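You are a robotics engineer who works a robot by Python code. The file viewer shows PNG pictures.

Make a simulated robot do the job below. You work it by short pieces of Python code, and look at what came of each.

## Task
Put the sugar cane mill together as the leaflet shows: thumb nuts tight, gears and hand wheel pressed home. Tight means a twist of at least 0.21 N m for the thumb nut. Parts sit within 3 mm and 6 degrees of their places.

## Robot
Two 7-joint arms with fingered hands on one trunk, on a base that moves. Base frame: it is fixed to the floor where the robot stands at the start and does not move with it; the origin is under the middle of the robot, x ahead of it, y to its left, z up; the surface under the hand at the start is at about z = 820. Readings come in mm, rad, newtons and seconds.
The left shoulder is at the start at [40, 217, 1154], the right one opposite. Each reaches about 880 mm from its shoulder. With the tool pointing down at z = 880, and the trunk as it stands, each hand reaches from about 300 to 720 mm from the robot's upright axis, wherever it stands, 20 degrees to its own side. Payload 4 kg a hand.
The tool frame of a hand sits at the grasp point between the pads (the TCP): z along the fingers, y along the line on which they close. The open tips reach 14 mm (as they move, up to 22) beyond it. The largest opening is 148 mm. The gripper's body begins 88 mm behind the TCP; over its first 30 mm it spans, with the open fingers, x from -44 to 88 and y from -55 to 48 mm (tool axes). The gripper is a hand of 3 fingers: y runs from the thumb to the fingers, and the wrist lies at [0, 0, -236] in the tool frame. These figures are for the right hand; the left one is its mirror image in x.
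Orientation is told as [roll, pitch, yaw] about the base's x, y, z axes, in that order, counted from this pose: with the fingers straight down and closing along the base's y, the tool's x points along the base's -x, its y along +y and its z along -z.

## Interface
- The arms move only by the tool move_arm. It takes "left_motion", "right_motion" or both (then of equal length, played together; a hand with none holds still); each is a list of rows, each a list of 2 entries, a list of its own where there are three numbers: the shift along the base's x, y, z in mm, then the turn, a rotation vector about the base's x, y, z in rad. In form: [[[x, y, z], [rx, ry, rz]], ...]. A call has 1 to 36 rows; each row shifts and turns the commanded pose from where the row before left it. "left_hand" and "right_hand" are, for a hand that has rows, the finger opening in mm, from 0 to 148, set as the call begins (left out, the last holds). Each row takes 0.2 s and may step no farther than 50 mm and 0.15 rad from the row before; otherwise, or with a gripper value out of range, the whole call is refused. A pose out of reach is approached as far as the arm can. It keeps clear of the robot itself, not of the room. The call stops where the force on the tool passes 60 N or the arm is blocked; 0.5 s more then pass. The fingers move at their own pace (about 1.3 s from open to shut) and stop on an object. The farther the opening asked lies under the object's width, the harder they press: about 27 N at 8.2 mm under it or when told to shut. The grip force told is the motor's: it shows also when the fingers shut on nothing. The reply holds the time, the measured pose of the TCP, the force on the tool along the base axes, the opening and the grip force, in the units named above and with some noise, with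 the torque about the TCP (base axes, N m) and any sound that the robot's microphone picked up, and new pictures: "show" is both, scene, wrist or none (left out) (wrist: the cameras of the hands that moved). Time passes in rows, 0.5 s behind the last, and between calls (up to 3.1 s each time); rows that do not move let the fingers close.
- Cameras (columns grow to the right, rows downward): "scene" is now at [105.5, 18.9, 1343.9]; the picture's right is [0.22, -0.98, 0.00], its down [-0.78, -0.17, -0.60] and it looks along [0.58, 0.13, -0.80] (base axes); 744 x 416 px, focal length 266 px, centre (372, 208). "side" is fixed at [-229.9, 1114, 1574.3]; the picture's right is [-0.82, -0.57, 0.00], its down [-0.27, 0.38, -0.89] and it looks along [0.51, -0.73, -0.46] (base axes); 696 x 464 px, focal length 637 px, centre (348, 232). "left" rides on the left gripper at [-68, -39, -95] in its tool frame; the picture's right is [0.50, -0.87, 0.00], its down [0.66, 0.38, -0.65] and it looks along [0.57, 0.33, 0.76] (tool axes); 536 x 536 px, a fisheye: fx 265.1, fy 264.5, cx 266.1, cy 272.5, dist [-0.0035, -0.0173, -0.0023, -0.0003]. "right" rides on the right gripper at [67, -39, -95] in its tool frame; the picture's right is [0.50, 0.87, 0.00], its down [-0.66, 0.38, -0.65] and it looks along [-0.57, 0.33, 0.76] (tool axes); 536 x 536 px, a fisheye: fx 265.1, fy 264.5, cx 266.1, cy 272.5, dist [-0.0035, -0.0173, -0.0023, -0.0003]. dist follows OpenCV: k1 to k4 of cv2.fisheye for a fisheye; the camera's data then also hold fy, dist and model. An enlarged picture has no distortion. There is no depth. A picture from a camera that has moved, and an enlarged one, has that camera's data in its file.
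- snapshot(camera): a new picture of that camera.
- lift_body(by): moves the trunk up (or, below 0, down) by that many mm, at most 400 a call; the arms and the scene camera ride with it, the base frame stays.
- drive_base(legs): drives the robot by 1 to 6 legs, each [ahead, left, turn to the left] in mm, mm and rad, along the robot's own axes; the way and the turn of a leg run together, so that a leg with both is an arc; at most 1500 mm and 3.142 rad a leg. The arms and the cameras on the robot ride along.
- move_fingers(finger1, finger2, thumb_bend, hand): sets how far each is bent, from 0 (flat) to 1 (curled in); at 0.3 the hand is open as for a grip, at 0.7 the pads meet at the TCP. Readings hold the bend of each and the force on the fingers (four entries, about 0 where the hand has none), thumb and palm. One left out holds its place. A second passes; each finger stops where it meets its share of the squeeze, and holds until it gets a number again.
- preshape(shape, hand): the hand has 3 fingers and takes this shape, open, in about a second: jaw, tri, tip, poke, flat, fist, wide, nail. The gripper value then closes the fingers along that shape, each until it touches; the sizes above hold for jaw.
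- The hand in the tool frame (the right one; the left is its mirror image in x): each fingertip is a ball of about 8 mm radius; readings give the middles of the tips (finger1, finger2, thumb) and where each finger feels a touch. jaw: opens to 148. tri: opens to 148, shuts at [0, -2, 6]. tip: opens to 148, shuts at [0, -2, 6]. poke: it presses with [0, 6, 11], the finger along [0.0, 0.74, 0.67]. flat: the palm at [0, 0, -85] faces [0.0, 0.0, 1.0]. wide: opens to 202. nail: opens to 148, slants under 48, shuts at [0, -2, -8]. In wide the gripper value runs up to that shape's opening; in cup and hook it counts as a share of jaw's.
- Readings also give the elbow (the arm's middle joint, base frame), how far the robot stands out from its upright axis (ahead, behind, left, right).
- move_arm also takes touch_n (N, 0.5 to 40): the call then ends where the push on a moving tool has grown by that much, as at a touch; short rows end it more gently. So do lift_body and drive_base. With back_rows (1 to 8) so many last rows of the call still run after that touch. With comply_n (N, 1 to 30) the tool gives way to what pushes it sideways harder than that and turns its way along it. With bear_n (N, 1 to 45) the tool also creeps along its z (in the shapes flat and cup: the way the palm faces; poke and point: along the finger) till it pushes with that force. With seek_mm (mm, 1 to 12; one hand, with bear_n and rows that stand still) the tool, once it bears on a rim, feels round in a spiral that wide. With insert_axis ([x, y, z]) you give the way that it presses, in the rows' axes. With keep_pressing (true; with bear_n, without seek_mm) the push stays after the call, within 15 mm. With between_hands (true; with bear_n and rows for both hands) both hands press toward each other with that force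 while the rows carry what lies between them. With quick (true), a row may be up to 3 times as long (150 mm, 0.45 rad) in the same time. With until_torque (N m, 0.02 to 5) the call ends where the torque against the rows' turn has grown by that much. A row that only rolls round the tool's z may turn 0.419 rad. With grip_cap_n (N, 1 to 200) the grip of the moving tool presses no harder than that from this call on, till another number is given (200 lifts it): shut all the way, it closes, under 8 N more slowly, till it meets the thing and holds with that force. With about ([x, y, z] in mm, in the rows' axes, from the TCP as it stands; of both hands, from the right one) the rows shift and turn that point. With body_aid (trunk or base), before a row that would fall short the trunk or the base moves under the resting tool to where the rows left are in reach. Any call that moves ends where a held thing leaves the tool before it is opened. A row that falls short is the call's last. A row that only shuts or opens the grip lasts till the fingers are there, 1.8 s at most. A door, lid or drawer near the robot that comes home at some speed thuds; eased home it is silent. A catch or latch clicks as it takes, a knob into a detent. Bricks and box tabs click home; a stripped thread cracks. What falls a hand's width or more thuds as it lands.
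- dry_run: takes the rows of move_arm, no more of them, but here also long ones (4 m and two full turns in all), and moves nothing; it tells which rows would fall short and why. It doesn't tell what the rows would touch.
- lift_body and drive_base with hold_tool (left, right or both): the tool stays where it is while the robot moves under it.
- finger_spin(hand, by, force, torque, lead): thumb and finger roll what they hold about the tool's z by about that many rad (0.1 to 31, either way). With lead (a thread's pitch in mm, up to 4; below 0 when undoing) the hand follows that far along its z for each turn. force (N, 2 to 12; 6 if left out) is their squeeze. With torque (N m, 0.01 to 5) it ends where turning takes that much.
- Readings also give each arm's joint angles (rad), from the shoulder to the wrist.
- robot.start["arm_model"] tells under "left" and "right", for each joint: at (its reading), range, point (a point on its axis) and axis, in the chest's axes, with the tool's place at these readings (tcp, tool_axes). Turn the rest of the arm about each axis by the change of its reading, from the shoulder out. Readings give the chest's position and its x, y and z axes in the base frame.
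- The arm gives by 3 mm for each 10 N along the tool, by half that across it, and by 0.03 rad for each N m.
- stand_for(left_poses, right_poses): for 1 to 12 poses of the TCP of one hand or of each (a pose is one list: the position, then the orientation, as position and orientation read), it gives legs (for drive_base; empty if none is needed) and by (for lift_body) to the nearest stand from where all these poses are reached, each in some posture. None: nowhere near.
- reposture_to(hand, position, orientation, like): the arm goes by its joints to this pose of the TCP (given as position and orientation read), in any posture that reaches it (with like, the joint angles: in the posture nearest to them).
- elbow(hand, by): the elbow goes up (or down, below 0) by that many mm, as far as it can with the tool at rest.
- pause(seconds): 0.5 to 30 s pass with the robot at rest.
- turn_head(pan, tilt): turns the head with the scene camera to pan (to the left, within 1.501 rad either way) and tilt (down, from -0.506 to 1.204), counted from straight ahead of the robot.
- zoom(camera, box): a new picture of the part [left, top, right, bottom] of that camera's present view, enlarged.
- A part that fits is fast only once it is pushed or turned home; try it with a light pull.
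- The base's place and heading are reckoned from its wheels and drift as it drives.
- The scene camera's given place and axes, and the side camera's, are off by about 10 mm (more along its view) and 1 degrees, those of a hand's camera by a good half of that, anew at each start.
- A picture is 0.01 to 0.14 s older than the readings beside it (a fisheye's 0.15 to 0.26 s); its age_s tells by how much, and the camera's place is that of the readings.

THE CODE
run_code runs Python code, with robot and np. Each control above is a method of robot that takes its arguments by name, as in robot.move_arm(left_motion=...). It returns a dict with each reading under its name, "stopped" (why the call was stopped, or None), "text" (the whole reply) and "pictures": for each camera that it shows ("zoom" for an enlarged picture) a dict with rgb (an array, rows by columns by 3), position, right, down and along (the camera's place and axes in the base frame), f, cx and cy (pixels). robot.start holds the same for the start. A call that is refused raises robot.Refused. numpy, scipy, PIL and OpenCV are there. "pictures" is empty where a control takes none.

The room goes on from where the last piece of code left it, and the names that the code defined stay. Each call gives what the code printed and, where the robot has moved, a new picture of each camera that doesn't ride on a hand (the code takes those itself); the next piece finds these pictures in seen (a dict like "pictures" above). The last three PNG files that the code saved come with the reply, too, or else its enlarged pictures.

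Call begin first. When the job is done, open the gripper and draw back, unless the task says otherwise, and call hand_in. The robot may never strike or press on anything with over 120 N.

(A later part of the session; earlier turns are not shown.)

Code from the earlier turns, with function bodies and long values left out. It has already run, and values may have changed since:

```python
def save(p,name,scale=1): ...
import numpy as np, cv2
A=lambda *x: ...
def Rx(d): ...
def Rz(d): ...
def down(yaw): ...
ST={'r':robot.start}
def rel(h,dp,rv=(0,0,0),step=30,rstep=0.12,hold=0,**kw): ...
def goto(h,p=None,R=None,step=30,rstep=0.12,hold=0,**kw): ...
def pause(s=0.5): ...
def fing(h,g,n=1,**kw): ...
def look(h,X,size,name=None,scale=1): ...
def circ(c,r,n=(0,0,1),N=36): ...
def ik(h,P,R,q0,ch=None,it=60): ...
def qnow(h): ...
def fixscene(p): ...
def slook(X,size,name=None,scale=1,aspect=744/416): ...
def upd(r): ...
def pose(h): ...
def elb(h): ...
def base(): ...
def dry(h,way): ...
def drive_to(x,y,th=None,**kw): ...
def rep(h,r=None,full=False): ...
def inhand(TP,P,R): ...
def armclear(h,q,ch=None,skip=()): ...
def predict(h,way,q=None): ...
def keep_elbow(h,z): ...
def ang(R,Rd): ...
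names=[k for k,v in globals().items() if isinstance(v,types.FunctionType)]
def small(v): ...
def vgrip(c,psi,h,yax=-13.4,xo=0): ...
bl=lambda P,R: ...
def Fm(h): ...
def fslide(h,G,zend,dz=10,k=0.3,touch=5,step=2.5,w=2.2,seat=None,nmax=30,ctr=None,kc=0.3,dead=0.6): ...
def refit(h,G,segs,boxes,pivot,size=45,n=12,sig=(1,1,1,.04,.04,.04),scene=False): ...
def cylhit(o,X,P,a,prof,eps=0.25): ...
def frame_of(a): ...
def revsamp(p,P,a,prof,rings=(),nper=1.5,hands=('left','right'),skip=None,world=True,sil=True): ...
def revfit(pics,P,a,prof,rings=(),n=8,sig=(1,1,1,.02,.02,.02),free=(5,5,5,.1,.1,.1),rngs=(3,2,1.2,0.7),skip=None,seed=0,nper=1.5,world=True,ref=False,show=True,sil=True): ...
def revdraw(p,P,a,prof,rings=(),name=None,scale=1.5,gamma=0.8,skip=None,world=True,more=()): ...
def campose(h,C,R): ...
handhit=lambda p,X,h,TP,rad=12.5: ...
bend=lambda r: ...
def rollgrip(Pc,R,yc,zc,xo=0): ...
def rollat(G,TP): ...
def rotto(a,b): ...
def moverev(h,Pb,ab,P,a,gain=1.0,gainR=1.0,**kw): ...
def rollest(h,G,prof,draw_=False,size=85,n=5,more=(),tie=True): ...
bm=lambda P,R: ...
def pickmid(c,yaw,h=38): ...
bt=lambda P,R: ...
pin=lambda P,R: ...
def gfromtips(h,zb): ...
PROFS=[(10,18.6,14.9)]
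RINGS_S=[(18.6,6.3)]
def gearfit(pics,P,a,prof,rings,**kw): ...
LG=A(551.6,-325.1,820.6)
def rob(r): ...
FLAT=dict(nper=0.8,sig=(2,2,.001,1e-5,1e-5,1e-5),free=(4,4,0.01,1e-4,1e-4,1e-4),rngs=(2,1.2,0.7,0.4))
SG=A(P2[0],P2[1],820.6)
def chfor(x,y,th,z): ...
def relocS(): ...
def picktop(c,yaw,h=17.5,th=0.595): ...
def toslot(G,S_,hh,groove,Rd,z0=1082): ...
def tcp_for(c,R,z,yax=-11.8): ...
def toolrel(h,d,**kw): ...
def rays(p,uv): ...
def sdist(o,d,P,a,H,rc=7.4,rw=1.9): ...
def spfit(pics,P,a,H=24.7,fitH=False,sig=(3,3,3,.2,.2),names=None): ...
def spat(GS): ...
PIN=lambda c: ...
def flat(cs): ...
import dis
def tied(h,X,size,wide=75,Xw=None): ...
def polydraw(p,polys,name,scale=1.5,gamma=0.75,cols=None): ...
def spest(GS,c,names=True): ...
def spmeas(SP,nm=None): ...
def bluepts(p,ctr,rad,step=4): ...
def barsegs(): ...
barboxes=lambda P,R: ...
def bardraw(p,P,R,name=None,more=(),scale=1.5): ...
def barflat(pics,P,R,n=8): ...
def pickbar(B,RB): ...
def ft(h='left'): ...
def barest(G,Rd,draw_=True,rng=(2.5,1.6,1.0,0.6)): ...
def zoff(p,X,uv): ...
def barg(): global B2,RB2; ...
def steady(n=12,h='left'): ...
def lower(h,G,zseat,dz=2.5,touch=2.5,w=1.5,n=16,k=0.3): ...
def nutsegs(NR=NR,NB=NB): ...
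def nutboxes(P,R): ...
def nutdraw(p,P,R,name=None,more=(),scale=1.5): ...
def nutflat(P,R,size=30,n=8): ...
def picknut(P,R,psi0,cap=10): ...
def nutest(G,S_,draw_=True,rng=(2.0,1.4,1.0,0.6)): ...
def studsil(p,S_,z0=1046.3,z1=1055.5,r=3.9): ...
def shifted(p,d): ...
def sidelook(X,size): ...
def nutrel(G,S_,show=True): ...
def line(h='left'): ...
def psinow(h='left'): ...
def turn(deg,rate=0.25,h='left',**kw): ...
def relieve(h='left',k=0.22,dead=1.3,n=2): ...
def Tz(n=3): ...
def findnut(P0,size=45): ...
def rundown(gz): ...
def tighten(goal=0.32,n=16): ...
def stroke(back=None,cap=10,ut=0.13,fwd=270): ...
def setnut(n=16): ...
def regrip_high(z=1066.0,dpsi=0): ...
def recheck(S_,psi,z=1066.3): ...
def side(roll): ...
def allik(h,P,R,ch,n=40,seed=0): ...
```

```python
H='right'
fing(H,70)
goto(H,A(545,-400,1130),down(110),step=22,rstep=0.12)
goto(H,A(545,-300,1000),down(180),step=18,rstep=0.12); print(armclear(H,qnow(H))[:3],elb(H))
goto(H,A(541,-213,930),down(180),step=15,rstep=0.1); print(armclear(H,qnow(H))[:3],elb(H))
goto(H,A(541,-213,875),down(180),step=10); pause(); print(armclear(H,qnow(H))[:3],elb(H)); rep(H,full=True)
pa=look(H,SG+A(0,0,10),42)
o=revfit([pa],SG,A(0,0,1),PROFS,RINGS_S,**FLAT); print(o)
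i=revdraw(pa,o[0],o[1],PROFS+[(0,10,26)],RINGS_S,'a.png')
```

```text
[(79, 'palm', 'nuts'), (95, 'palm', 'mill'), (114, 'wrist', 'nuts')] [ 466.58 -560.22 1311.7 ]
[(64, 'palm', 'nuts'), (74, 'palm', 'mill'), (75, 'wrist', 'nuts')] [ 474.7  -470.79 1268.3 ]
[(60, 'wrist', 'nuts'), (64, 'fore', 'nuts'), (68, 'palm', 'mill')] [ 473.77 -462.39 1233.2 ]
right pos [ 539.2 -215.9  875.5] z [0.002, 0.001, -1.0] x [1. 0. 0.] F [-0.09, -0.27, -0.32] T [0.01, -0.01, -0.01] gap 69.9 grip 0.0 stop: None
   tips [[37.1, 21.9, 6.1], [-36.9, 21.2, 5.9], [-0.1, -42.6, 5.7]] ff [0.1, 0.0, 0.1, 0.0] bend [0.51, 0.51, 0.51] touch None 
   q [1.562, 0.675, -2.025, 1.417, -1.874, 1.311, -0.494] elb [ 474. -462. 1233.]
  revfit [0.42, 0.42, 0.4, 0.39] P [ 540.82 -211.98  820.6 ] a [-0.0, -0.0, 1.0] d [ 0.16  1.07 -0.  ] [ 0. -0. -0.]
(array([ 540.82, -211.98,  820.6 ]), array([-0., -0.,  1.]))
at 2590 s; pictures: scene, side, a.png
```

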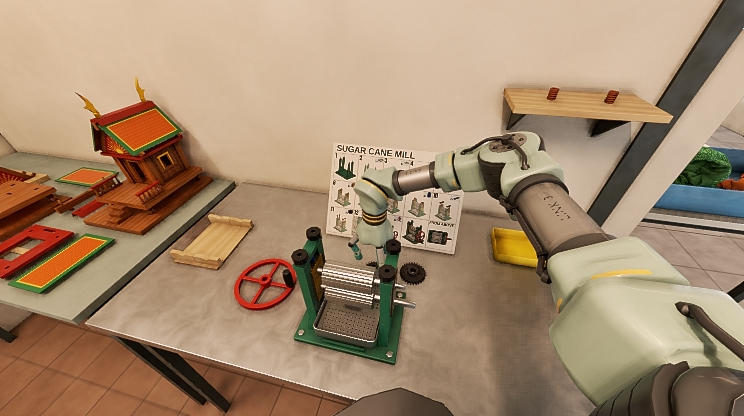

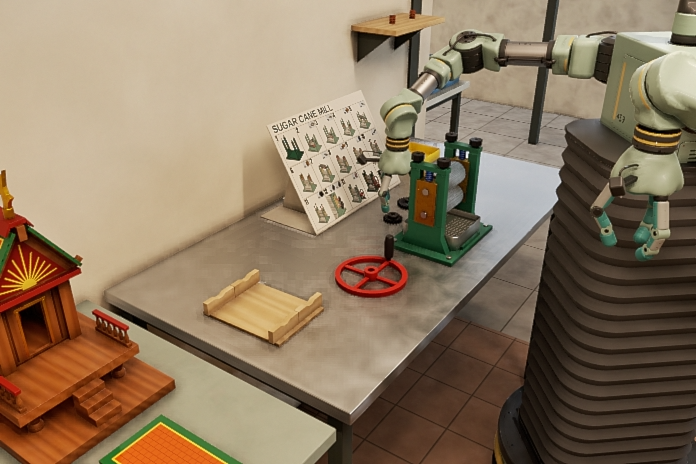

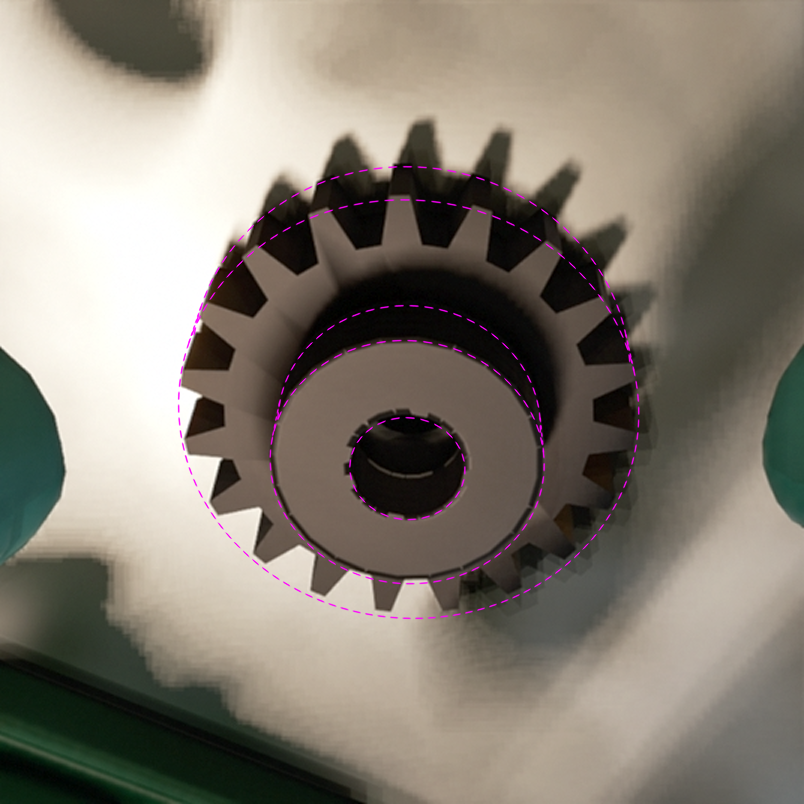

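```python
def gearflat(P,prof,rings,size):
    pause(); pa=look(H,P+A(0,0,10),size); o=revfit([pa],P,A(0,0,1),prof,rings,show=False,**FLAT); return o[0],pa
def pickgear(P,prof,rings,size,op,cl,cap=10):
    g=inhand(pose(H),P,np.eye(3))[0]; toolrel(H,(g[0],g[1],g[2]-22),step=5,touch_n=2); fing(H,op)
    P,pa=gearflat(P,prof,rings,size); g=inhand(pose(H),P,np.eye(3))[0]; print('g',g)
    toolrel(H,(g[0],g[1],0),step=2)
    r=rel(H,(0,0,-12),step=1,touch_n=2); pause(); rep(H,full=True)
    P,pa=gearflat(P,prof,rings,size); g=inhand(pose(H),P,np.eye(3))[0]; print('g',g)
    fing(H,cl,n=3,grip_cap_n=cap); steady(6,H); rep(H,full=True)
    rel(H,(0,0,8),step=2); steady(6,H); rep(H,full=True)
    return P
SG=pickgear(o[0],PROFS,RINGS_S,42,58,20)
P,R=pose(H); pa=look(H,P+R@A(0,0,6),42)
o=revfit([pa],P+R@A(0,0,14.5),-R[:,2],PROFS,RINGS_S,n=10,sig=(1,1,1,0.03,0.03,0.03))
GS=(R.T@(o[0]-P),R.T@o[1]); print(GS)
i=revdraw(pa,o[0],o[1],PROFS+[(0,10,26)],RINGS_S,'a.png'); pd=sidelook(o[0]+A(0,0,5),40); save(pd,'b.png',1.5)
```

```text
g [-0.04  0.22 21.11]
   >> stopped in row 9 (right hand): the force on the tool changed by as much as was asked; the commanded pose now lies on the row's line, as far along as the tool got
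right pos [ 541.8 -211.6  835.5] z [0.001, 0.003, -1.0] x [1. 0. 0.] F [0.22, -0.44, 1.0] T [0.02, 0.0, 0.0] gap 58.0 grip 0.0 stop: None
   tips [[31.8, 17.9, 5.5], [-31.5, 18.7, 6.7], [0.9, -36.7, 5.9]] ff [0.4, 0.4, 0.0, 0.1] bend [0.54, 0.54, 0.54] touch [[31.4, 18.9, 15.5], [-32.2, 19.2, 15.3], None] 
   q [1.473, 0.635, -2.014, 1.326, -1.876, 1.248, -0.503] elb [ 471. -451. 1206.]
g [-0.53  0.2  14.91]
   [[24.3, 13.8, 6.1], [-25.5, 14.8, 5.5], [0.1, -27.1, 5.9]] [9.6, 9.7, 9.3] 10.2 [ 0.2  0.4 -0.1]
   [[24.3, 13.8, 6.1], [-25.5, 14.8, 5.5], [0.1, -27.1, 5.9]] [9.5, 9.6, 9.3] 10.1 [ 0.1 -0.2 -0.2]
   [[24.3, 13.8, 6.1], [-25.5, 14.8, 5.5], [0.1, -27.1, 5.9]] [9.5, 9.6, 9.4] 10.3 [-0.   0.1  0.4]
right pos [ 541.8 -211.5  835.2] z [0.001, 0.003, -1.0] x [1. 0. 0.] F [0.0, 0.09, 0.39] T [0.01, 0.01, 0.01] gap 41.2 grip 10.3 stop: None
   tips [[24.3, 13.8, 6.1], [-25.5, 14.8, 5.5], [0.1, -27.1, 5.9]] ff [9.5, 9.6, 9.4, 0.0] bend [0.59, 0.59, 0.59] touch [[20.2, 10.9, 6.4], [-21.2, 13.2, 5.7], [-0.8, -21.8, 5.4]] 
   q [1.473, 0.635, -2.014, 1.326, -1.876, 1.248, -0.503] elb [ 471. -451. 1206.]
   [[24.3, 14.9, 6.2], [-26.0, 14.4, 6.0], [0.1, -27.1, 5.9]] [8.4, 8.8, 9.1] 10.2 [ 0.1  0.  -1.4]
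   [[23.6, 14.1, 6.0], [-26.0, 14.4, 6.0], [0.1, -27.1, 5.9]] [8.8, 8.7, 9.8] 10.1 [ 0.1  0.1 -1.4]
   [[23.6, 14.1, 6.0], [-26.0, 14.4, 6.0], [0.1, -27.1, 5.9]] [8.8, 8.8, 9.8] 9.8 [-0.1 -0.1 -1.5]
   [[23.6, 14.1, 6.0], [-26.0, 14.4, 6.0], [0.1, -27.1, 5.9]] [8.7, 8.7, 9.7] 10.1 [-0.5  0.1 -1.8]
right pos [ 541.6 -210.9  843.1] z [0.001, 0.003, -1.0] x [1. 0. 0.] F [-0.49, 0.07, -1.78] T [0.01, 0.0, -0.02] gap 40.9 grip 10.1 stop: None
   tips [[23.6, 14.1, 6.0], [-26.0, 14.4, 6.0], [0.1, -27.1, 5.9]] ff [8.7, 8.7, 9.7, 0.0] bend [0.59, 0.59, 0.59] touch [[20.2, 11.6, 5.3], [-20.4, 11.2, 5.8], [-0.2, -21.8, 6.4]] 
   q [1.491, 0.642, -2.014, 1.342, -1.874, 1.262, -0.503] elb [ 473. -455. 1214.]
  revfit [0.61, 0.61, 0.61, 0.61] P [ 541.77 -210.6   828.68] a [-0.0509, -0.0027, 0.9987] d [0.16 0.24 0.08] [-0.02 -2.86 -0.01]
(array([ 0.16, -0.24, 14.42]), array([-0.05, -0.  , -1.  ]))
at 2604 s; pictures: scene, side, a.png, b.png
```

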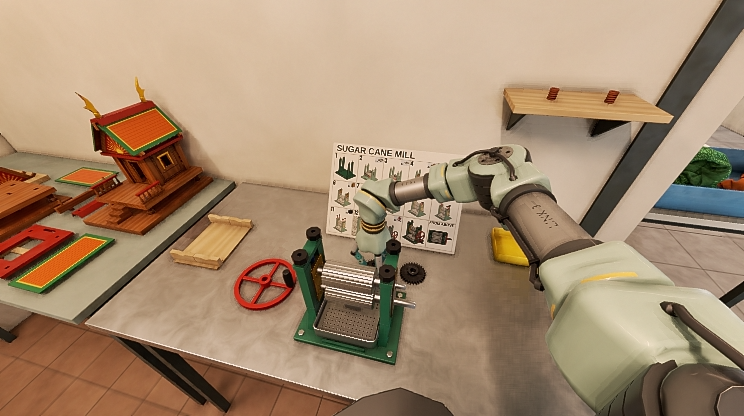

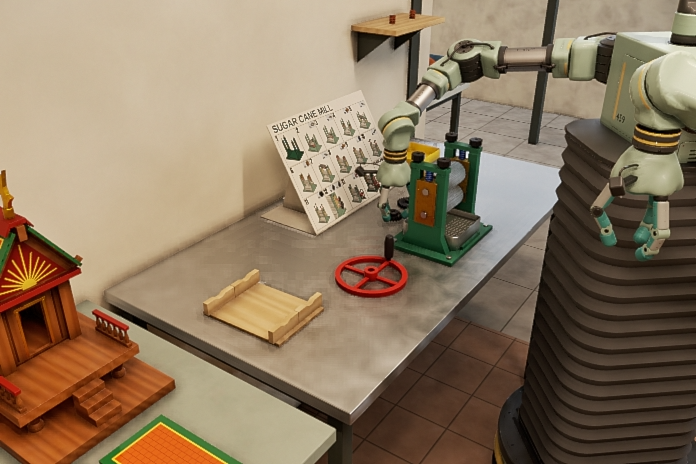

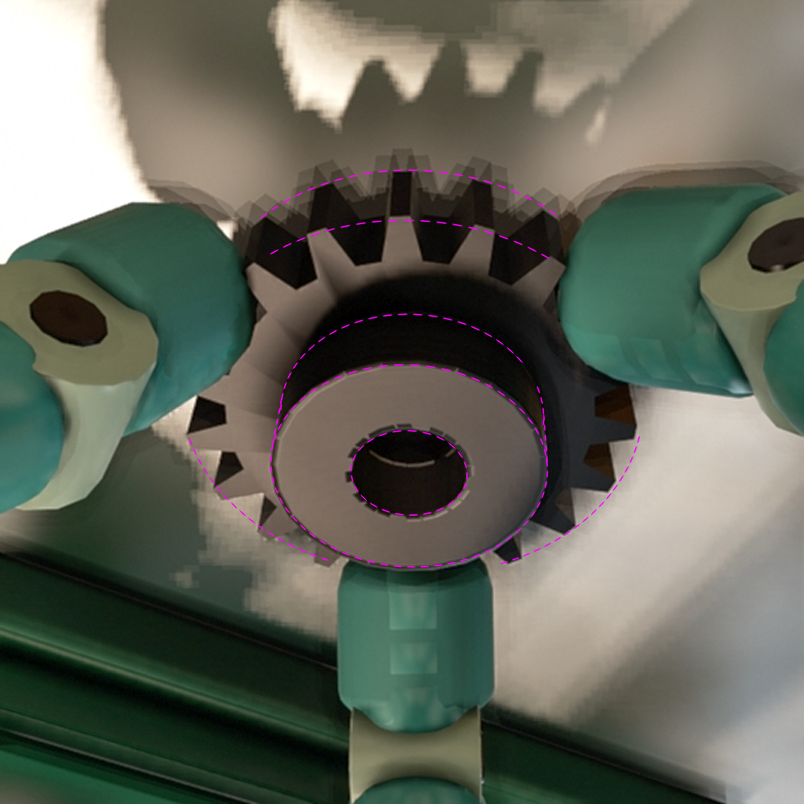

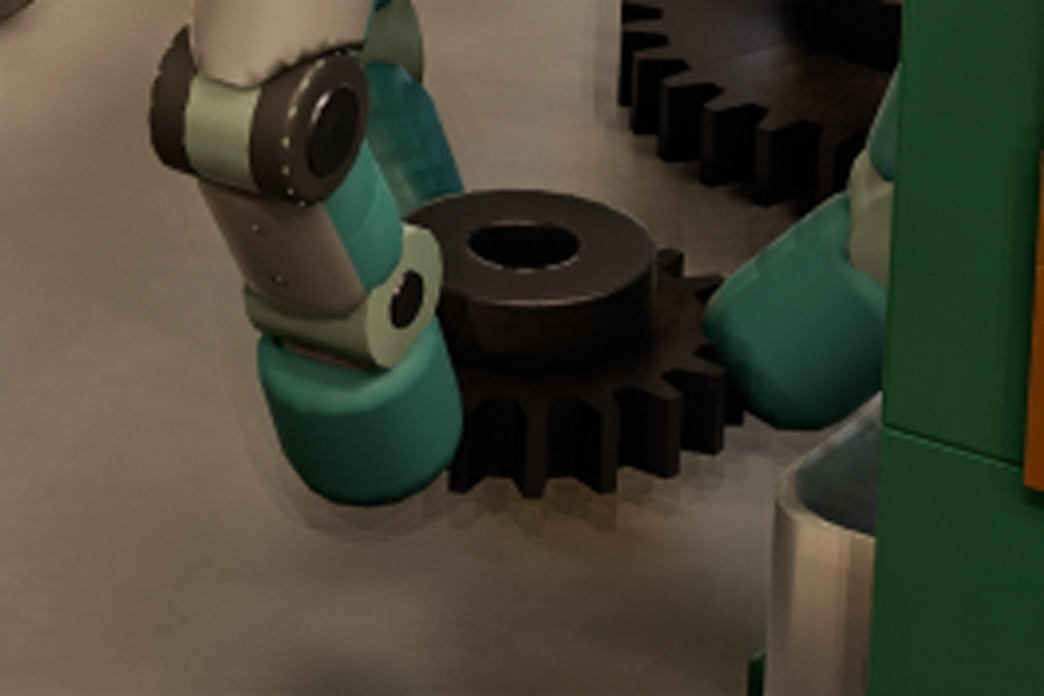

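```python
US=A(388.6,0,983.7); LS=A(389.2,0,924.8)
way=[(A(541,-213,930),down(180)),(A(545,-340,960),down(180)),(A(500,-450,980),Rx(15)@down(180)),(A(440,-440,990),Rx(50)@down(180)),(A(389,-400,985),side(0)),(A(389,-311,984),side(0))]
print(np.round(Rx(90)@down(180)-side(0),3))
predict(H,way); print(dry(H,way))
```

```text
[[ 0. -0.  0.]
 [-0. -0.  0.]
 [-0.  0. -0.]]
   -> [ 541. -213.  930.] q [ 1.67  0.69 -2.02  1.45 -1.85  1.41 -0.54] elb [ 477. -466. 1265.] err 0.000 (63, 'fore', 'nuts')
   -> [ 545. -340.  960.] q [ 1.82  1.03 -2.11  1.74 -1.92  1.46 -0.61] elb [ 467. -593. 1286.] err 0.000 (57, 'palm', 'nuts')
   -> [ 500. -450.  980.] q [ 1.94  1.57 -2.09  2.06 -1.95  1.42 -0.78] elb [ 376. -759. 1246.] err 0.000 (81, 'palm', 'nuts')
   -> [ 440. -440.  990.] q [ 2.03  1.98 -2.24  2.16 -1.46  0.94 -1.14] elb [ 260. -831. 1177.] err 0.000 (162, 'palm', 'nuts')
   -> [ 389. -400.  985.] q [ 2.53  2.55 -2.55  2.   -1.19  1.21 -1.83] elb [ 146. -766.  995.] err 0.077 (124, 'fore', 'table')
   -> [ 389. -311.  984.] q [ 2.75  2.55 -2.55  2.12 -1.47  1.09 -1.55] elb [ 189. -728.  970.] err 0.400 (89, 'upper', 'table')
dry: right hand would fall short: row 6 (row 6: joint 2, 3 at its end (1 is at the shoulder); short by 90.0 mm and 0.017 rad; another posture of the arm reaches the last pose; with body_aid the robot looks for a place from which the rows are in reach)
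{'stopped': None, 'text': 'right hand would fall short: row 6 (row 6: joint 2, 3 at its end (1 is at the shoulder); short by 90.0 mm and 0.017 rad; another posture of the arm reaches the last pose; with body_aid the robot looks for a place from which the rows are in reach)\nright fingertips at the last pose, as now bent (base frame): [[412.0, -307.0, 971.0], [362.0, -307.0, 971.0], [388.0, -307.0, 1012.0]]', 'right hand would fall short': 'row 6 (row 6: joint 2, 3 at its end (1 is at the shoulder); short by 90.0 mm and 0.017 rad; another posture of the arm reaches the last pose; with body_aid the robot looks for a place from which the rows are in reach)', 'right fingertips at the last pose, as now bent (base frame)': [[412.0, -307.0, 971.0], [362.0, -307.0, 971.0], [388.0, -307.0, 1012.0]], 'pictures': {}}
at 2604 s; pictures: scene, side
```

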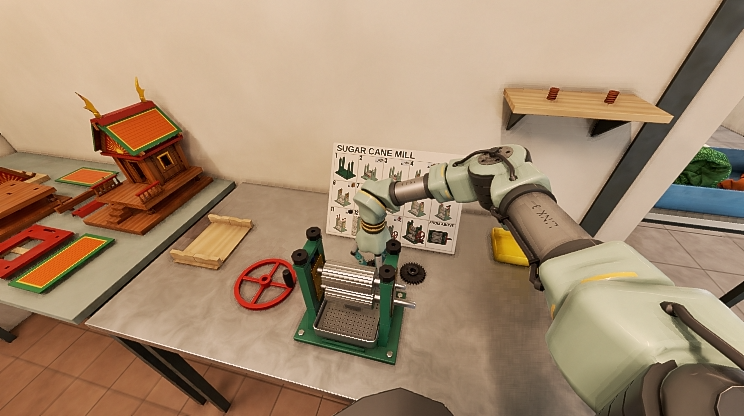

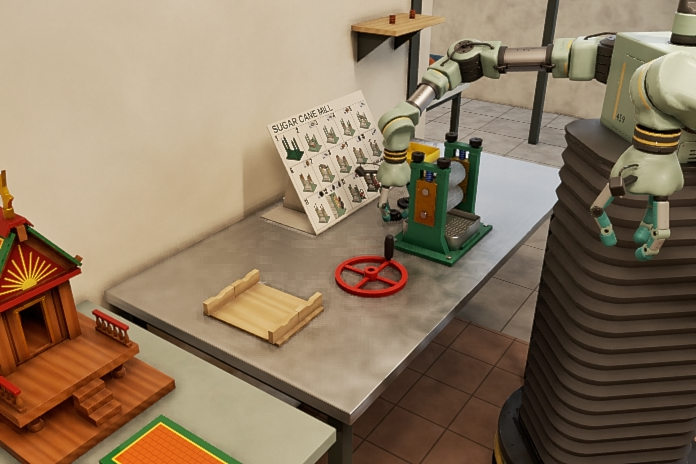

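```python
from scipy.spatial.transform import Rotation as Rot
def predict2(h,P0,R0,q,way,ch,show=True):
    rg=np.array(robot.start['arm_model'][h]['range']); worst=9
    for P1,R1 in way:
        rv=Rot.from_matrix(R1@R0.T).as_rotvec(); n=int(max(np.linalg.norm(P1-P0)/20,np.linalg.norm(rv)/0.08,1))+1; cl=[]; em=0
        for i in range(1,n+1):
            q,e=ik(h,P0+(P1-P0)*i/n,Rot.from_rotvec(rv*i/n).as_matrix()@R0,q,ch); em=max(em,e); cl.append(armclear(h,q,ch)[0])
            worst=min(worst,(q-rg[:,0]).min(),(rg[:,1]-q).min())
        if show: print('   ->',P1.round(0),q.round(2),'err %.3f'%em,min(cl),'margin %.2f'%min((q-rg[:,0]).min(),(rg[:,1]-q).min()))
        P0,R0=P1,R1
    return q,worst
P0,R0=pose(H); q0=qnow(H); bx,by,bt=base()
w1=[(A(541,-213,930),down(180)),(A(550,-340,980),down(180))]
q1,_=predict2(H,P0,R0,q0,w1,None)
for th in (20,10,0):
    d=th-np.degrees(bt); c=A(bx,by,0); P1=c+Rz(d)@(w1[-1][0]-c); R1=Rz(d)@w1[-1][1]; ch=chfor(bx,by,th,1250); print('heading',th,P1.round(0))
    w2=[(A(470,-480,990),Rx(30)@down(180)),(A(389,-420,985),side(0)),(A(389,-311,984),side(0)),(A(389,-420,985),side(0)),(A(480,-450,990),Rx(30)@down(90)),(A(551,-325,930),down(0)),(A(551,-325,835),down(0))]
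    predict2(H,P1,R1,q1,w2,ch)
```

```text
-> [ 541. -213.  930.] [ 1.82  0.6  -2.33  1.45 -1.57  1.18 -2.98] err 0.666 (42, 'cam', 'mill') margin 0.02
   -> [ 550. -340.  980.] [ 2.12  0.88 -2.55  1.72 -1.59  1.19 -2.98] err 0.759 (12, 'cam', 'nuts') margin 0.02
heading 20 [ 518. -566.  980.]
   -> [ 470. -480.  990.] [ 1.71  1.2  -1.94  1.92 -1.57  1.04 -2.98] err 1.101 (180, 'cam', 'nuts') margin 0.02
   -> [ 389. -420.  985.] [ 1.19 -0.38 -2.55  2.49 -2.84  2.84 -2.66] err 2.513 (14, 'upper', 'nuts') margin 0.02
   -> [ 389. -311.  984.] [ 1.39 -0.38 -2.55  2.48 -2.84  2.78 -2.78] err 2.490 (16, 'upper', 'nuts') margin 0.02
   -> [ 389. -420.  985.] [ 1.19 -0.38 -2.55  2.49 -2.84  2.84 -2.66] err 2.513 (14, 'upper', 'nuts') margin 0.02
   -> [ 480. -450.  990.] [ 0.95  1.06 -0.91  1.87 -2.    1.55 -2.57] err 3.189 (14, 'upper', 'nuts') margin 0.43
   -> [ 551. -325.  930.] [ 1.21  0.41 -1.16  1.25 -2.68  2.1  -1.19] err 0.000 (63, 'palm', 'nuts') margin 0.18
   -> [ 551. -325.  835.] [ 1.05  0.34 -1.12  1.1  -2.72  1.9  -1.19] err 0.000 (59, 'fore', 'nuts') margin 0.14
heading 10 [ 475. -664.  980.]
   -> [ 470. -480.  990.] [ 1.58  0.94 -1.78  1.77 -1.57  1.12 -2.98] err 1.169 (177, 'cam', 'nuts') margin 0.02
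   -> [ 389. -420.  985.] [ 1.28 -0.38 -2.55  2.47 -2.84  2.84 -2.7 ] err 2.640 (51, 'upper', 'nuts') margin 0.02
   -> [ 389. -311.  984.] [ 1.45 -0.38 -2.55  2.37 -2.84  2.78 -2.88] err 2.623 (55, 'upper', 'nuts') margin 0.02
   -> [ 389. -420.  985.] [ 1.28 -0.38 -2.55  2.47 -2.84  2.84 -2.7 ] err 2.639 (51, 'upper', 'nuts') margin 0.02
   -> [ 480. -450.  990.] [ 1.02  0.77 -0.91  1.72 -2.15  1.73 -2.71] err 3.176 (50, 'upper', 'nuts') margin 0.29
   -> [ 551. -325.  930.] [ 1.23  0.11 -1.11  0.97 -2.81  2.11 -1.37] err 0.000 (63, 'palm', 'nuts') margin 0.06
   -> [ 551. -325.  835.] [ 1.09  0.04 -1.06  0.78 -2.84  1.87 -1.37] err 0.000 (48, 'fore', 'nuts') margin 0.03
heading 0 [ 416. -754.  980.]
   -> [ 470. -480.  990.] [ 1.53  0.69 -1.7   1.6  -1.57  1.2  -2.98] err 1.275 (172, 'cam', 'nuts') margin 0.02
   -> [ 389. -420.  985.] [ 1.36 -0.38 -2.55  2.35 -2.84  2.84 -2.81] err 2.792 (112, 'upper', 'nuts') margin 0.02
   -> [ 389. -311.  984.] [ 1.44 -0.38 -2.55  2.18 -2.84  2.81 -2.98] err 2.814 (114, 'upper', 'nuts') margin 0.02
   -> [ 389. -420.  985.] [ 1.36 -0.38 -2.55  2.35 -2.84  2.84 -2.81] err 2.792 (112, 'upper', 'nuts') margin 0.02
   -> [ 480. -450.  990.] [ 1.03  0.46 -0.81  1.54 -2.39  1.96 -2.93] err 3.085 (104, 'upper', 'table') margin 0.07
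   -> [ 551. -325.  930.] [ 1.3  -0.23 -1.06  0.54 -2.84  1.97 -1.54] err 0.001 (63, 'palm', 'nuts') margin 0.02
   -> [ 551. -325.  835.] [ 1.22 -0.37 -0.97  0.12 -2.8   1.6  -1.57] err 0.059 (25, 'fore', 'nuts') margin 0.03
at 2604 s; pictures: none, as the robot has not moved
```

```python
R0=np.diag([-1.,1.,-1.])
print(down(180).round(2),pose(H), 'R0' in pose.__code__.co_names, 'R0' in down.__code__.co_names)
used=set()
import types
for k,v in list(globals().items()):
    if isinstance(v,types.FunctionType) and v.__globals__ is globals():
        def names(c):
            s=set(i.argval for i in dis.get_instructions(c) if i.opname=='LOAD_GLOBAL')
            for cc in c.co_consts:
                if isinstance(cc,types.CodeType): s|=names(cc)
            return s
        used|=names(v.__code__)
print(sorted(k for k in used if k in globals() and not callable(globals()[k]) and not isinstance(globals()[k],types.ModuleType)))
def simturn():
    Pa,Ra=pose(H); qa=qnow(H); bx,by,bt=base()
    w1=[(A(541,-213,930),down(180)),(A(550,-340,980),down(180))]
    q1,_=predict2(H,Pa,Ra,qa,w1,None)
    for th in (20,10,0):
        d=th-np.degrees(bt); c=A(bx,by,0); Pb=c+Rz(d)@(w1[-1][0]-c); Rb=Rz(d)@w1[-1][1]; ch=chfor(bx,by,th,1250); print('heading',th,Pb.round(0))
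        w2=[(A(470,-480,990),Rx(30)@down(180)),(A(389,-420,985),side(0)),(A(389,-311,984),side(0)),(A(389,-420,985),side(0)),(A(480,-450,990),Rx(30)@down(90)),(A(551,-325,930),down(0)),(A(551,-325,835),down(0))]
        predict2(H,Pb,Rb,q1,w2,ch)
simturn()
```

```text
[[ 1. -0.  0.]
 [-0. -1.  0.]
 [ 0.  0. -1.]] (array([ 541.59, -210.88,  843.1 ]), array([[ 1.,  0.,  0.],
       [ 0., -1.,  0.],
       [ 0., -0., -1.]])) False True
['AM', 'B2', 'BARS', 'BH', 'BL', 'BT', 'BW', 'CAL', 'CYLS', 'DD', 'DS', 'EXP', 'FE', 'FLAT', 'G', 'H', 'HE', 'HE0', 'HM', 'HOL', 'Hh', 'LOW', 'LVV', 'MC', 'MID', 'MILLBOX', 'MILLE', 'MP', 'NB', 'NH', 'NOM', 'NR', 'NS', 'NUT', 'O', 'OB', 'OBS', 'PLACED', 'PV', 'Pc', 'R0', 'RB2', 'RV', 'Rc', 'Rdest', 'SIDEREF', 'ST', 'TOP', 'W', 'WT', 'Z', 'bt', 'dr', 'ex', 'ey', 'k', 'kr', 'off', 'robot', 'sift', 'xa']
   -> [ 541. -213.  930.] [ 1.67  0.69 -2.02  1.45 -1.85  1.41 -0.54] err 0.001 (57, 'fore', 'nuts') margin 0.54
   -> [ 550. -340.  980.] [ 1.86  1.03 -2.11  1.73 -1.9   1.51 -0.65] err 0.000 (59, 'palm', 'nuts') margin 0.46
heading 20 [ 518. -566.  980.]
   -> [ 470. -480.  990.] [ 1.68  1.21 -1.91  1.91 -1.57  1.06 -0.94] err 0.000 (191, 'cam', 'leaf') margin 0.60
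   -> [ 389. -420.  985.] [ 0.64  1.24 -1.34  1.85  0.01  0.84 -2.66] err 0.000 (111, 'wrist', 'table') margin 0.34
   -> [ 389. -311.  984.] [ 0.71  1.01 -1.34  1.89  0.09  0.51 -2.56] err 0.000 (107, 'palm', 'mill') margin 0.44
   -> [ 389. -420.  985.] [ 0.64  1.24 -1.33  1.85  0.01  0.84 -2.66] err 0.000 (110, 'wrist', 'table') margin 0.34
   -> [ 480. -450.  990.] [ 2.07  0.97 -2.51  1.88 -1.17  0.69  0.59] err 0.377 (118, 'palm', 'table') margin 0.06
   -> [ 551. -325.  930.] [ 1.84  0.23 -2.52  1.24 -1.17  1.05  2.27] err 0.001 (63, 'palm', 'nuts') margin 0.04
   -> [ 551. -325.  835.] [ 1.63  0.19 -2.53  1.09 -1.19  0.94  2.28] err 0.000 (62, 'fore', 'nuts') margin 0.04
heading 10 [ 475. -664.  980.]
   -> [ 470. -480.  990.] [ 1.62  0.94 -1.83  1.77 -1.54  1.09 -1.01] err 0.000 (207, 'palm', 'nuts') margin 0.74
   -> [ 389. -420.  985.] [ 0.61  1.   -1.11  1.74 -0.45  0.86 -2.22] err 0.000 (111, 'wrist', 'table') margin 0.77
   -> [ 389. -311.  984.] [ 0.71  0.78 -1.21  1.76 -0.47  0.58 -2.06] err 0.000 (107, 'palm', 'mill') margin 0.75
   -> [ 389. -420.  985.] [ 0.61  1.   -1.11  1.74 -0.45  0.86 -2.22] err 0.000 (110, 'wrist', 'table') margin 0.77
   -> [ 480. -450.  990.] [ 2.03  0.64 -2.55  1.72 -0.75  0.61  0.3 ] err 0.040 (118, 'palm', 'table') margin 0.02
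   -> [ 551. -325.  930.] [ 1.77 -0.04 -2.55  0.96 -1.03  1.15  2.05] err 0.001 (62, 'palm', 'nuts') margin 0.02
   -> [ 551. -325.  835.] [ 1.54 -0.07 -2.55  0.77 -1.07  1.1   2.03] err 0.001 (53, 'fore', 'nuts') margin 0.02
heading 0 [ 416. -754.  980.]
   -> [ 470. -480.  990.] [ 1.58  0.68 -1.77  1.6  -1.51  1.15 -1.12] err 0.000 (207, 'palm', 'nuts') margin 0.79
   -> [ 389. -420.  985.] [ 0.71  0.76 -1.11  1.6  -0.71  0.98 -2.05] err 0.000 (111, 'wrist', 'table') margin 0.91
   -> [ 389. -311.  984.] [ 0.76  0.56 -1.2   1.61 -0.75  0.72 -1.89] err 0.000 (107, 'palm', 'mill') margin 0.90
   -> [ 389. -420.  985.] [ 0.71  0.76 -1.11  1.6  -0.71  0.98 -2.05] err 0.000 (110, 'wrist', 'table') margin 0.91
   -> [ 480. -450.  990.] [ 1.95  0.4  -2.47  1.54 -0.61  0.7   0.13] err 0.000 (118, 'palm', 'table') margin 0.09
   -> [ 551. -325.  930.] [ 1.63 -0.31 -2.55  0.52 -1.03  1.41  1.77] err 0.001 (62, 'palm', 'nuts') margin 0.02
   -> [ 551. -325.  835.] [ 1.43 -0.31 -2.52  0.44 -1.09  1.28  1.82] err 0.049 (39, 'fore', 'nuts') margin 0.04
at 2604 s; pictures: none, as the robot has not moved
```

```python
goto(H,A(541,-213,930),down(180),step=12); ft(H)
goto(H,A(550,-340,980),down(180),step=14); ft(H)
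drive_to(base()[0],base()[1],10); ft(H)
r=upd(robot.turn_head(pan=0.0,tilt=0.70)); pause(); _=relocS(); print(base())
goto(H,A(470,-480,990),Rx(30)@down(180),step=16,rstep=0.07); ft(H)
goto(H,A(389,-420,985),side(0),step=14,rstep=0.07); ft(H)
goto(H,A(389,-360,984),side(0),step=10); pause(); rep(H,full=True); print(armclear(H,qnow(H))[:3])
P,R=pose(H); Pg,ag=P+R@GS[0],R@GS[1]; print(Pg,ag)
pa=look(H,Pg+A(0,5,0),60); ps=slook(Pg+A(0,10,-10),55)
revdraw(pa,Pg,ag,PROFS+[(0,10,26)],RINGS_S,'a.png'); i=revdraw(ps,Pg,ag,PROFS+[(0,10,26)],RINGS_S,'b.png')
```

```text
[[23.6, 14.1, 6.0], [-25.1, 15.4, 4.7], [0.1, -27.1, 5.9]] [9.4, 9.0, 9.7] 9.8 [-0.4 -0.4 -2. ]
   [[23.6, 14.1, 6.0], [-25.1, 15.4, 4.7], [0.1, -27.1, 5.9]] [9.3, 9.0, 9.6] 10.0 [-0.5 -0.7 -0.9]
base -61.9 -369.2 9.75 None
   [[23.6, 14.1, 6.0], [-26.2, 14.1, 5.1], [0.1, -27.1, 5.9]] [8.9, 9.2, 9.5] 10.0 [ 0.2 -0.6 -2.1]
reloc [622] d [-1.32  3.52] yaw 0.35 resid [0.   0.   0.02]
(np.float64(-62.189648100191555), np.float64(-369.3739119429526), np.float64(0.17621948674438354))
   [[23.6, 14.1, 6.0], [-25.1, 13.3, 5.1], [0.1, -27.1, 5.9]] [9.0, 9.5, 9.0] 9.9 [ 0.9 -0.2 -1. ]
   [[24.1, 14.0, 5.2], [-24.6, 14.1, 4.4], [0.1, -27.1, 5.9]] [8.8, 9.3, 8.8] 10.2 [-1.   0.2 -1. ]
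right pos [ 390.  -357.4  983.2] z [0.0, 1.0, 0.005] x [ 1. -0.  0.] F [-0.1, -0.12, -1.47] T [-0.03, 0.01, -0.03] gap 41.0 grip 10.1 stop: None
   tips [[25.5, 13.8, 6.0], [-25.4, 15.3, 5.2], [0.1, -27.1, 5.9]] ff [8.5, 10.0, 8.5, 0.1] bend [0.59, 0.59, 0.59] touch [[20.2, 11.1, 5.9], [-19.2, 13.0, 6.5], [0.5, -21.7, 6.2]] 
   q [0.642, 0.892, -1.134, 1.782, -0.471, 0.695, -2.124] elb [ 221. -808. 1059.]
[(111, 'wrist', 'table'), (113, 'fore', 'table'), (113, 'palm', 'table')]
[ 390.19 -342.98  983.51] [-0.05 -1.   -0.  ]
at 2621 s; pictures: scene, side, a.png, b.png
```

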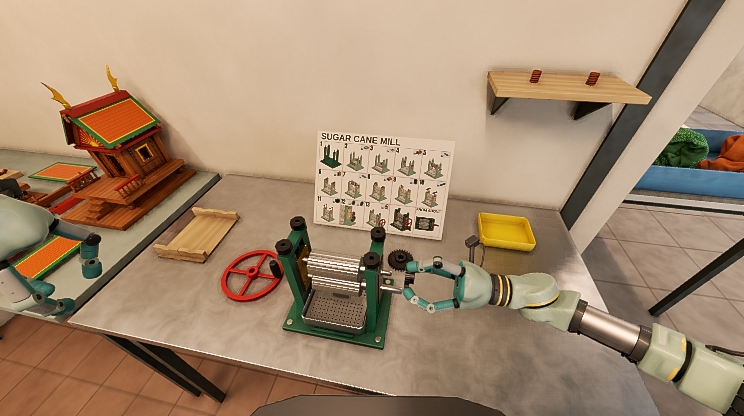

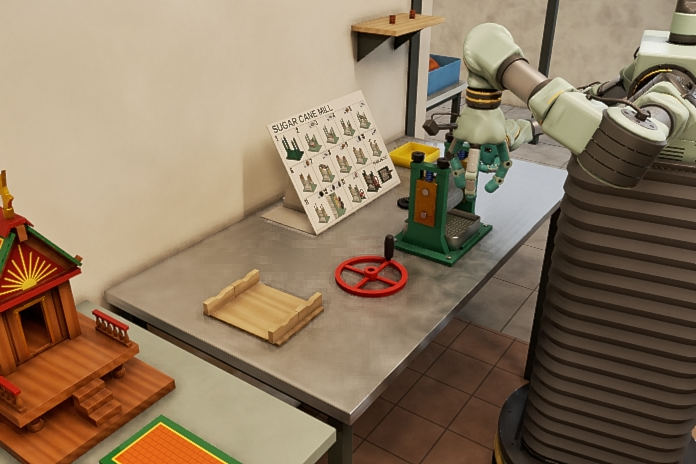

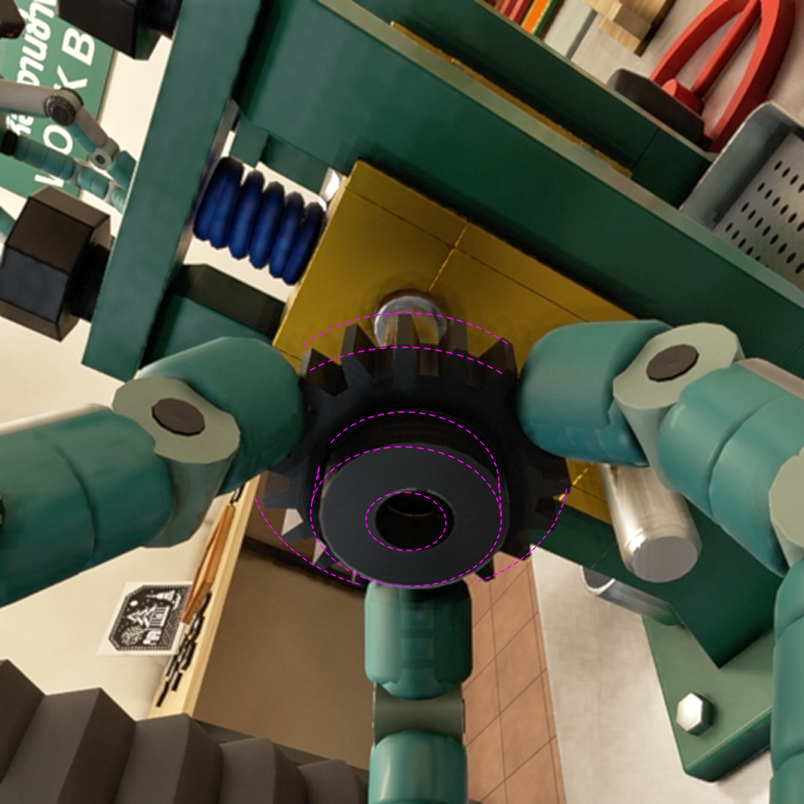

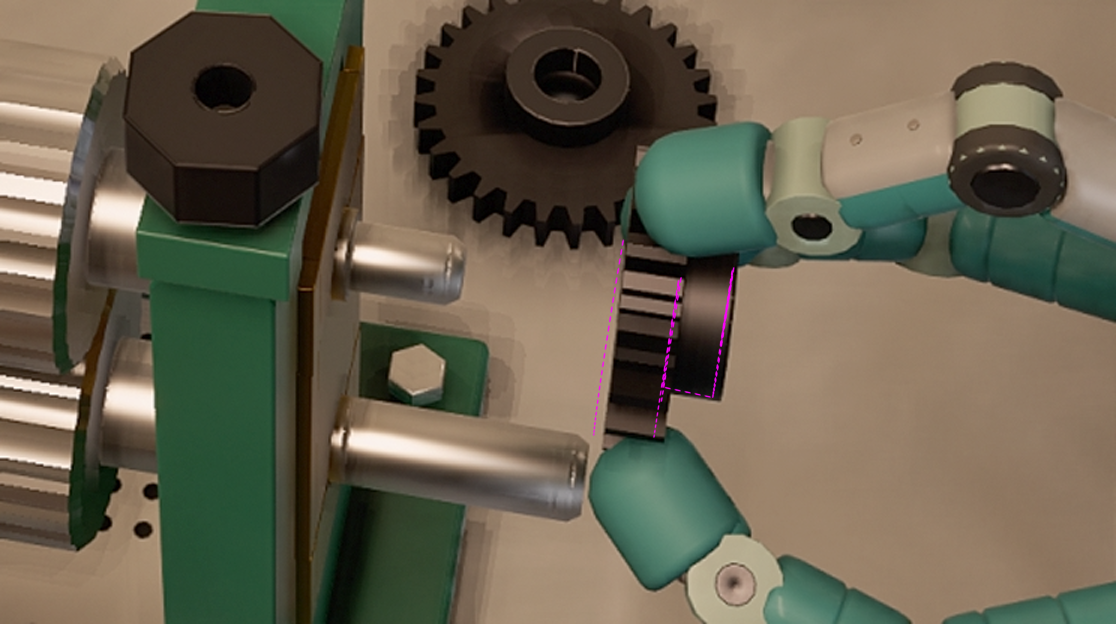

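```python
def tiedR(h,X,size):
    return tied(h,X,size,wide=95,Xw=A(388.8,-290,960))
STUBP=[(-0.0,17.6,5.9)]; STUBR=[(19.3,4.9)]
LOWP=[(0.0,41.5,7.75)]; LOWR=[(43.3,6.6)]
AYm=A(0,-1,0)
def gearest(GS,prof,rings,S_,size=48,ro=26,show=True):
    pause(); P,R=pose(H); Pg,ag=P+R@GS[0],R@GS[1]
    X=A(S_[0],(Pg[1]-305)/2,S_[2])
    pa=tiedR(H,X+A(0,-8,0),size); ps=tiedR('scene',X+A(0,0,-8),size)
    Pg=Pg+pa['shift']
    o=revfit([pa,ps],Pg,ag,prof+[(0,10,ro)],rings,n=10,sig=(1,1,1,0.02,0.02,0.02),free=(3,3,3,0.05,0.05,0.05))
    if show:
        for p,nm in((pa,'a.png'),(ps,'b.png')):
            more=[circ(A(US[0],-315.5,US[2]),4.9,AYm),circ(A(US[0],-313.8,US[2]),5.9,AYm),circ(A(US[0],-296.2,US[2]),5.9,AYm),circ(A(US[0],-296.2,US[2]),7.75,AYm),circ(A(LS[0],-339.5,LS[2]),6.6,AYm),circ(A(LS[0],-337.8,LS[2]),7.75,AYm),circ(A(LS[0],-296.2,LS[2]),7.75,AYm)]
            revdraw(p,o[0],o[1],prof+[(0,10,ro)],rings,nm,more=more)
    G2=(R.T@(o[0]-pa['shift']-P),R.T@o[1]); print('  gear',o[0].round(2),o[1].round(3).tolist(),'err',(o[0]-S_)[[0,2]].round(2),'G',G2[0].round(2),G2[1].round(3).tolist())
    return o[0],o[1],G2,(pa,ps)
GS=(A(0.1,-0.2,14.0),A(-0.015,0,-1)/np.linalg.norm(A(-0.015,0,-1)))
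Pg,ag,G2,pp=gearest(GS,PROFS,RINGS_S,US)
```

```text
edgefit d [0.14 0.02 0.  ] [ 0.01  0.01 -0.06] n 150 of 176 inl 125 med 0.25
  edgefit d [-1.99 -0.8  -0.  ] [ 0.04  0.01 -0.35] n 194 of 195 inl 145 med 0.28
  revfit [0.62, 0.61, 0.61, 0.61] P [ 390.61 -343.21  982.42] a [-0.0167, -0.9998, 0.0072] d [ 0.34  0.23 -1.09] [-0.71  0.01 -0.07]
  gear [ 390.61 -343.21  982.42] [-0.017, -1.0, 0.007] err [ 2.01 -1.28] G [ 0.44  0.89 14.23] [-0.016, -0.012, -1.0]
at 2622 s; pictures: scene, side, a.png, b.png
```

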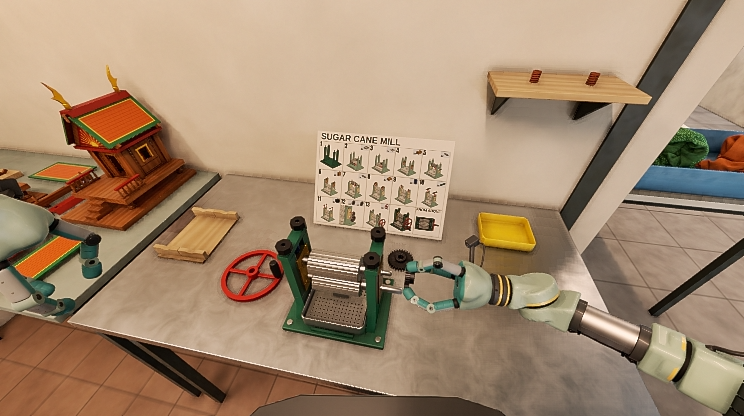

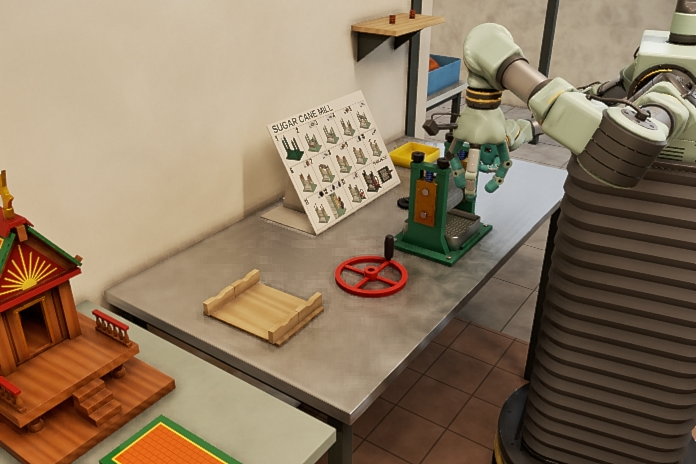

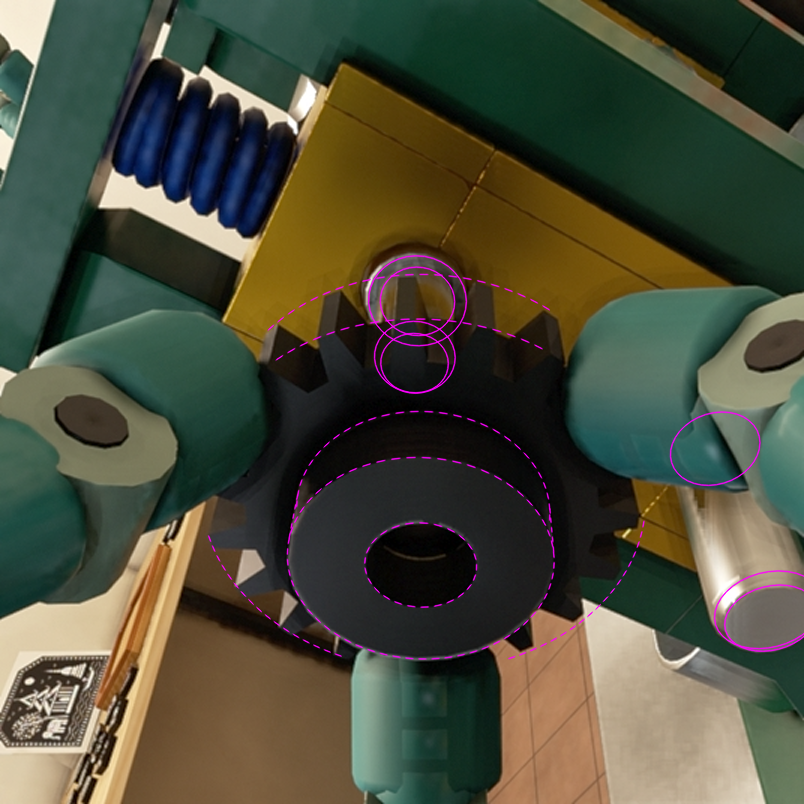

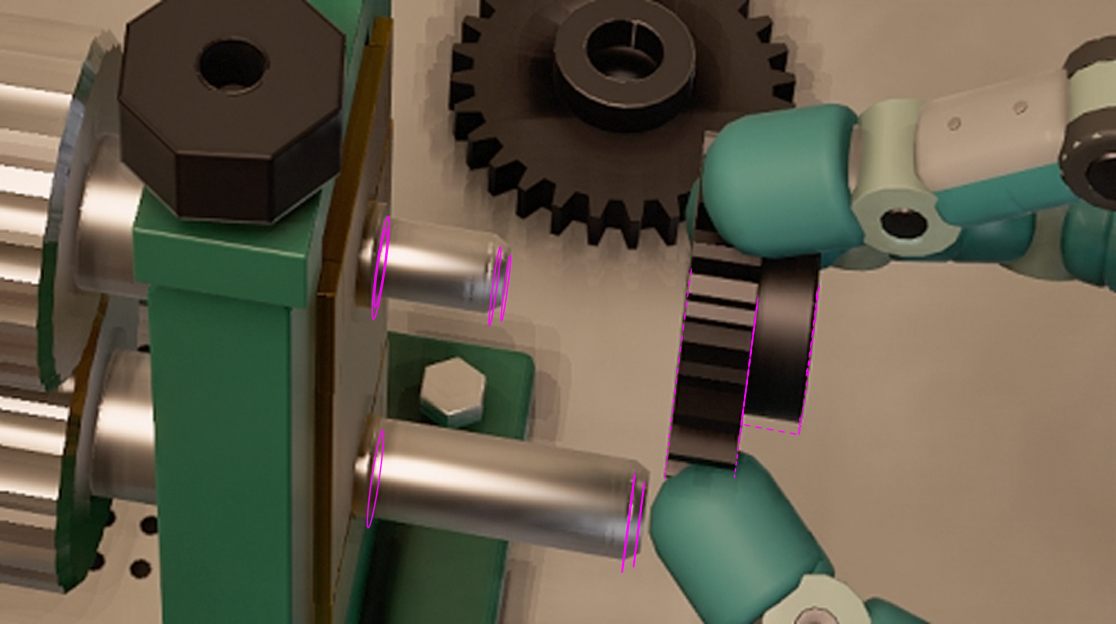

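```python
import inspect
GS=(A(0.3,0.4,14.1),A(-0.015,-0.006,-1)/np.linalg.norm(A(-0.015,-0.006,-1)))
P,R=pose(H); print(P)
r=rel(H,(-1.7,20,1.3),step=4,touch_n=3); pause(); line(H)
o=gearest(GS,PROFS,RINGS_S,US)
pause(); save(tiedR('side',A(389,-320,960),70) if False else sidelook(A(389,-320,960),70),'c.png')
```

```text
[ 390.02 -357.5   983.2 ]
   [ 387.7 -338.1  984.9] psi 180.0 F [ 0.2 -0.1 -1.3] T [-0.02, 0.0, 0.0] [8.4, 10.1, 8.7] q7 -2.11  
  edgefit d [ 0.13 -0.56  0.  ] [-0.01  0.06 -0.01] n 155 of 175 inl 126 med 0.25
  edgefit d [-1.84 -0.68 -0.  ] [ 0.04  0.01 -0.38] n 192 of 195 inl 144 med 0.29
  revfit [0.63, 0.63, 0.63, 0.63] P [ 387.08 -323.4   984.97] a [-0.0019, -1.0, -0.0016] d [-0.95  0.15  0.46] [ 0.14 -0.    0.77]
  gear [ 387.08 -323.4   984.97] [-0.002, -1.0, -0.002] err [-1.52  1.27] G [-0.65 -0.06 14.26] [-0.001, -0.004, -1.0]
at 2625 s; pictures: scene, side, a.png, b.png, c.png
```

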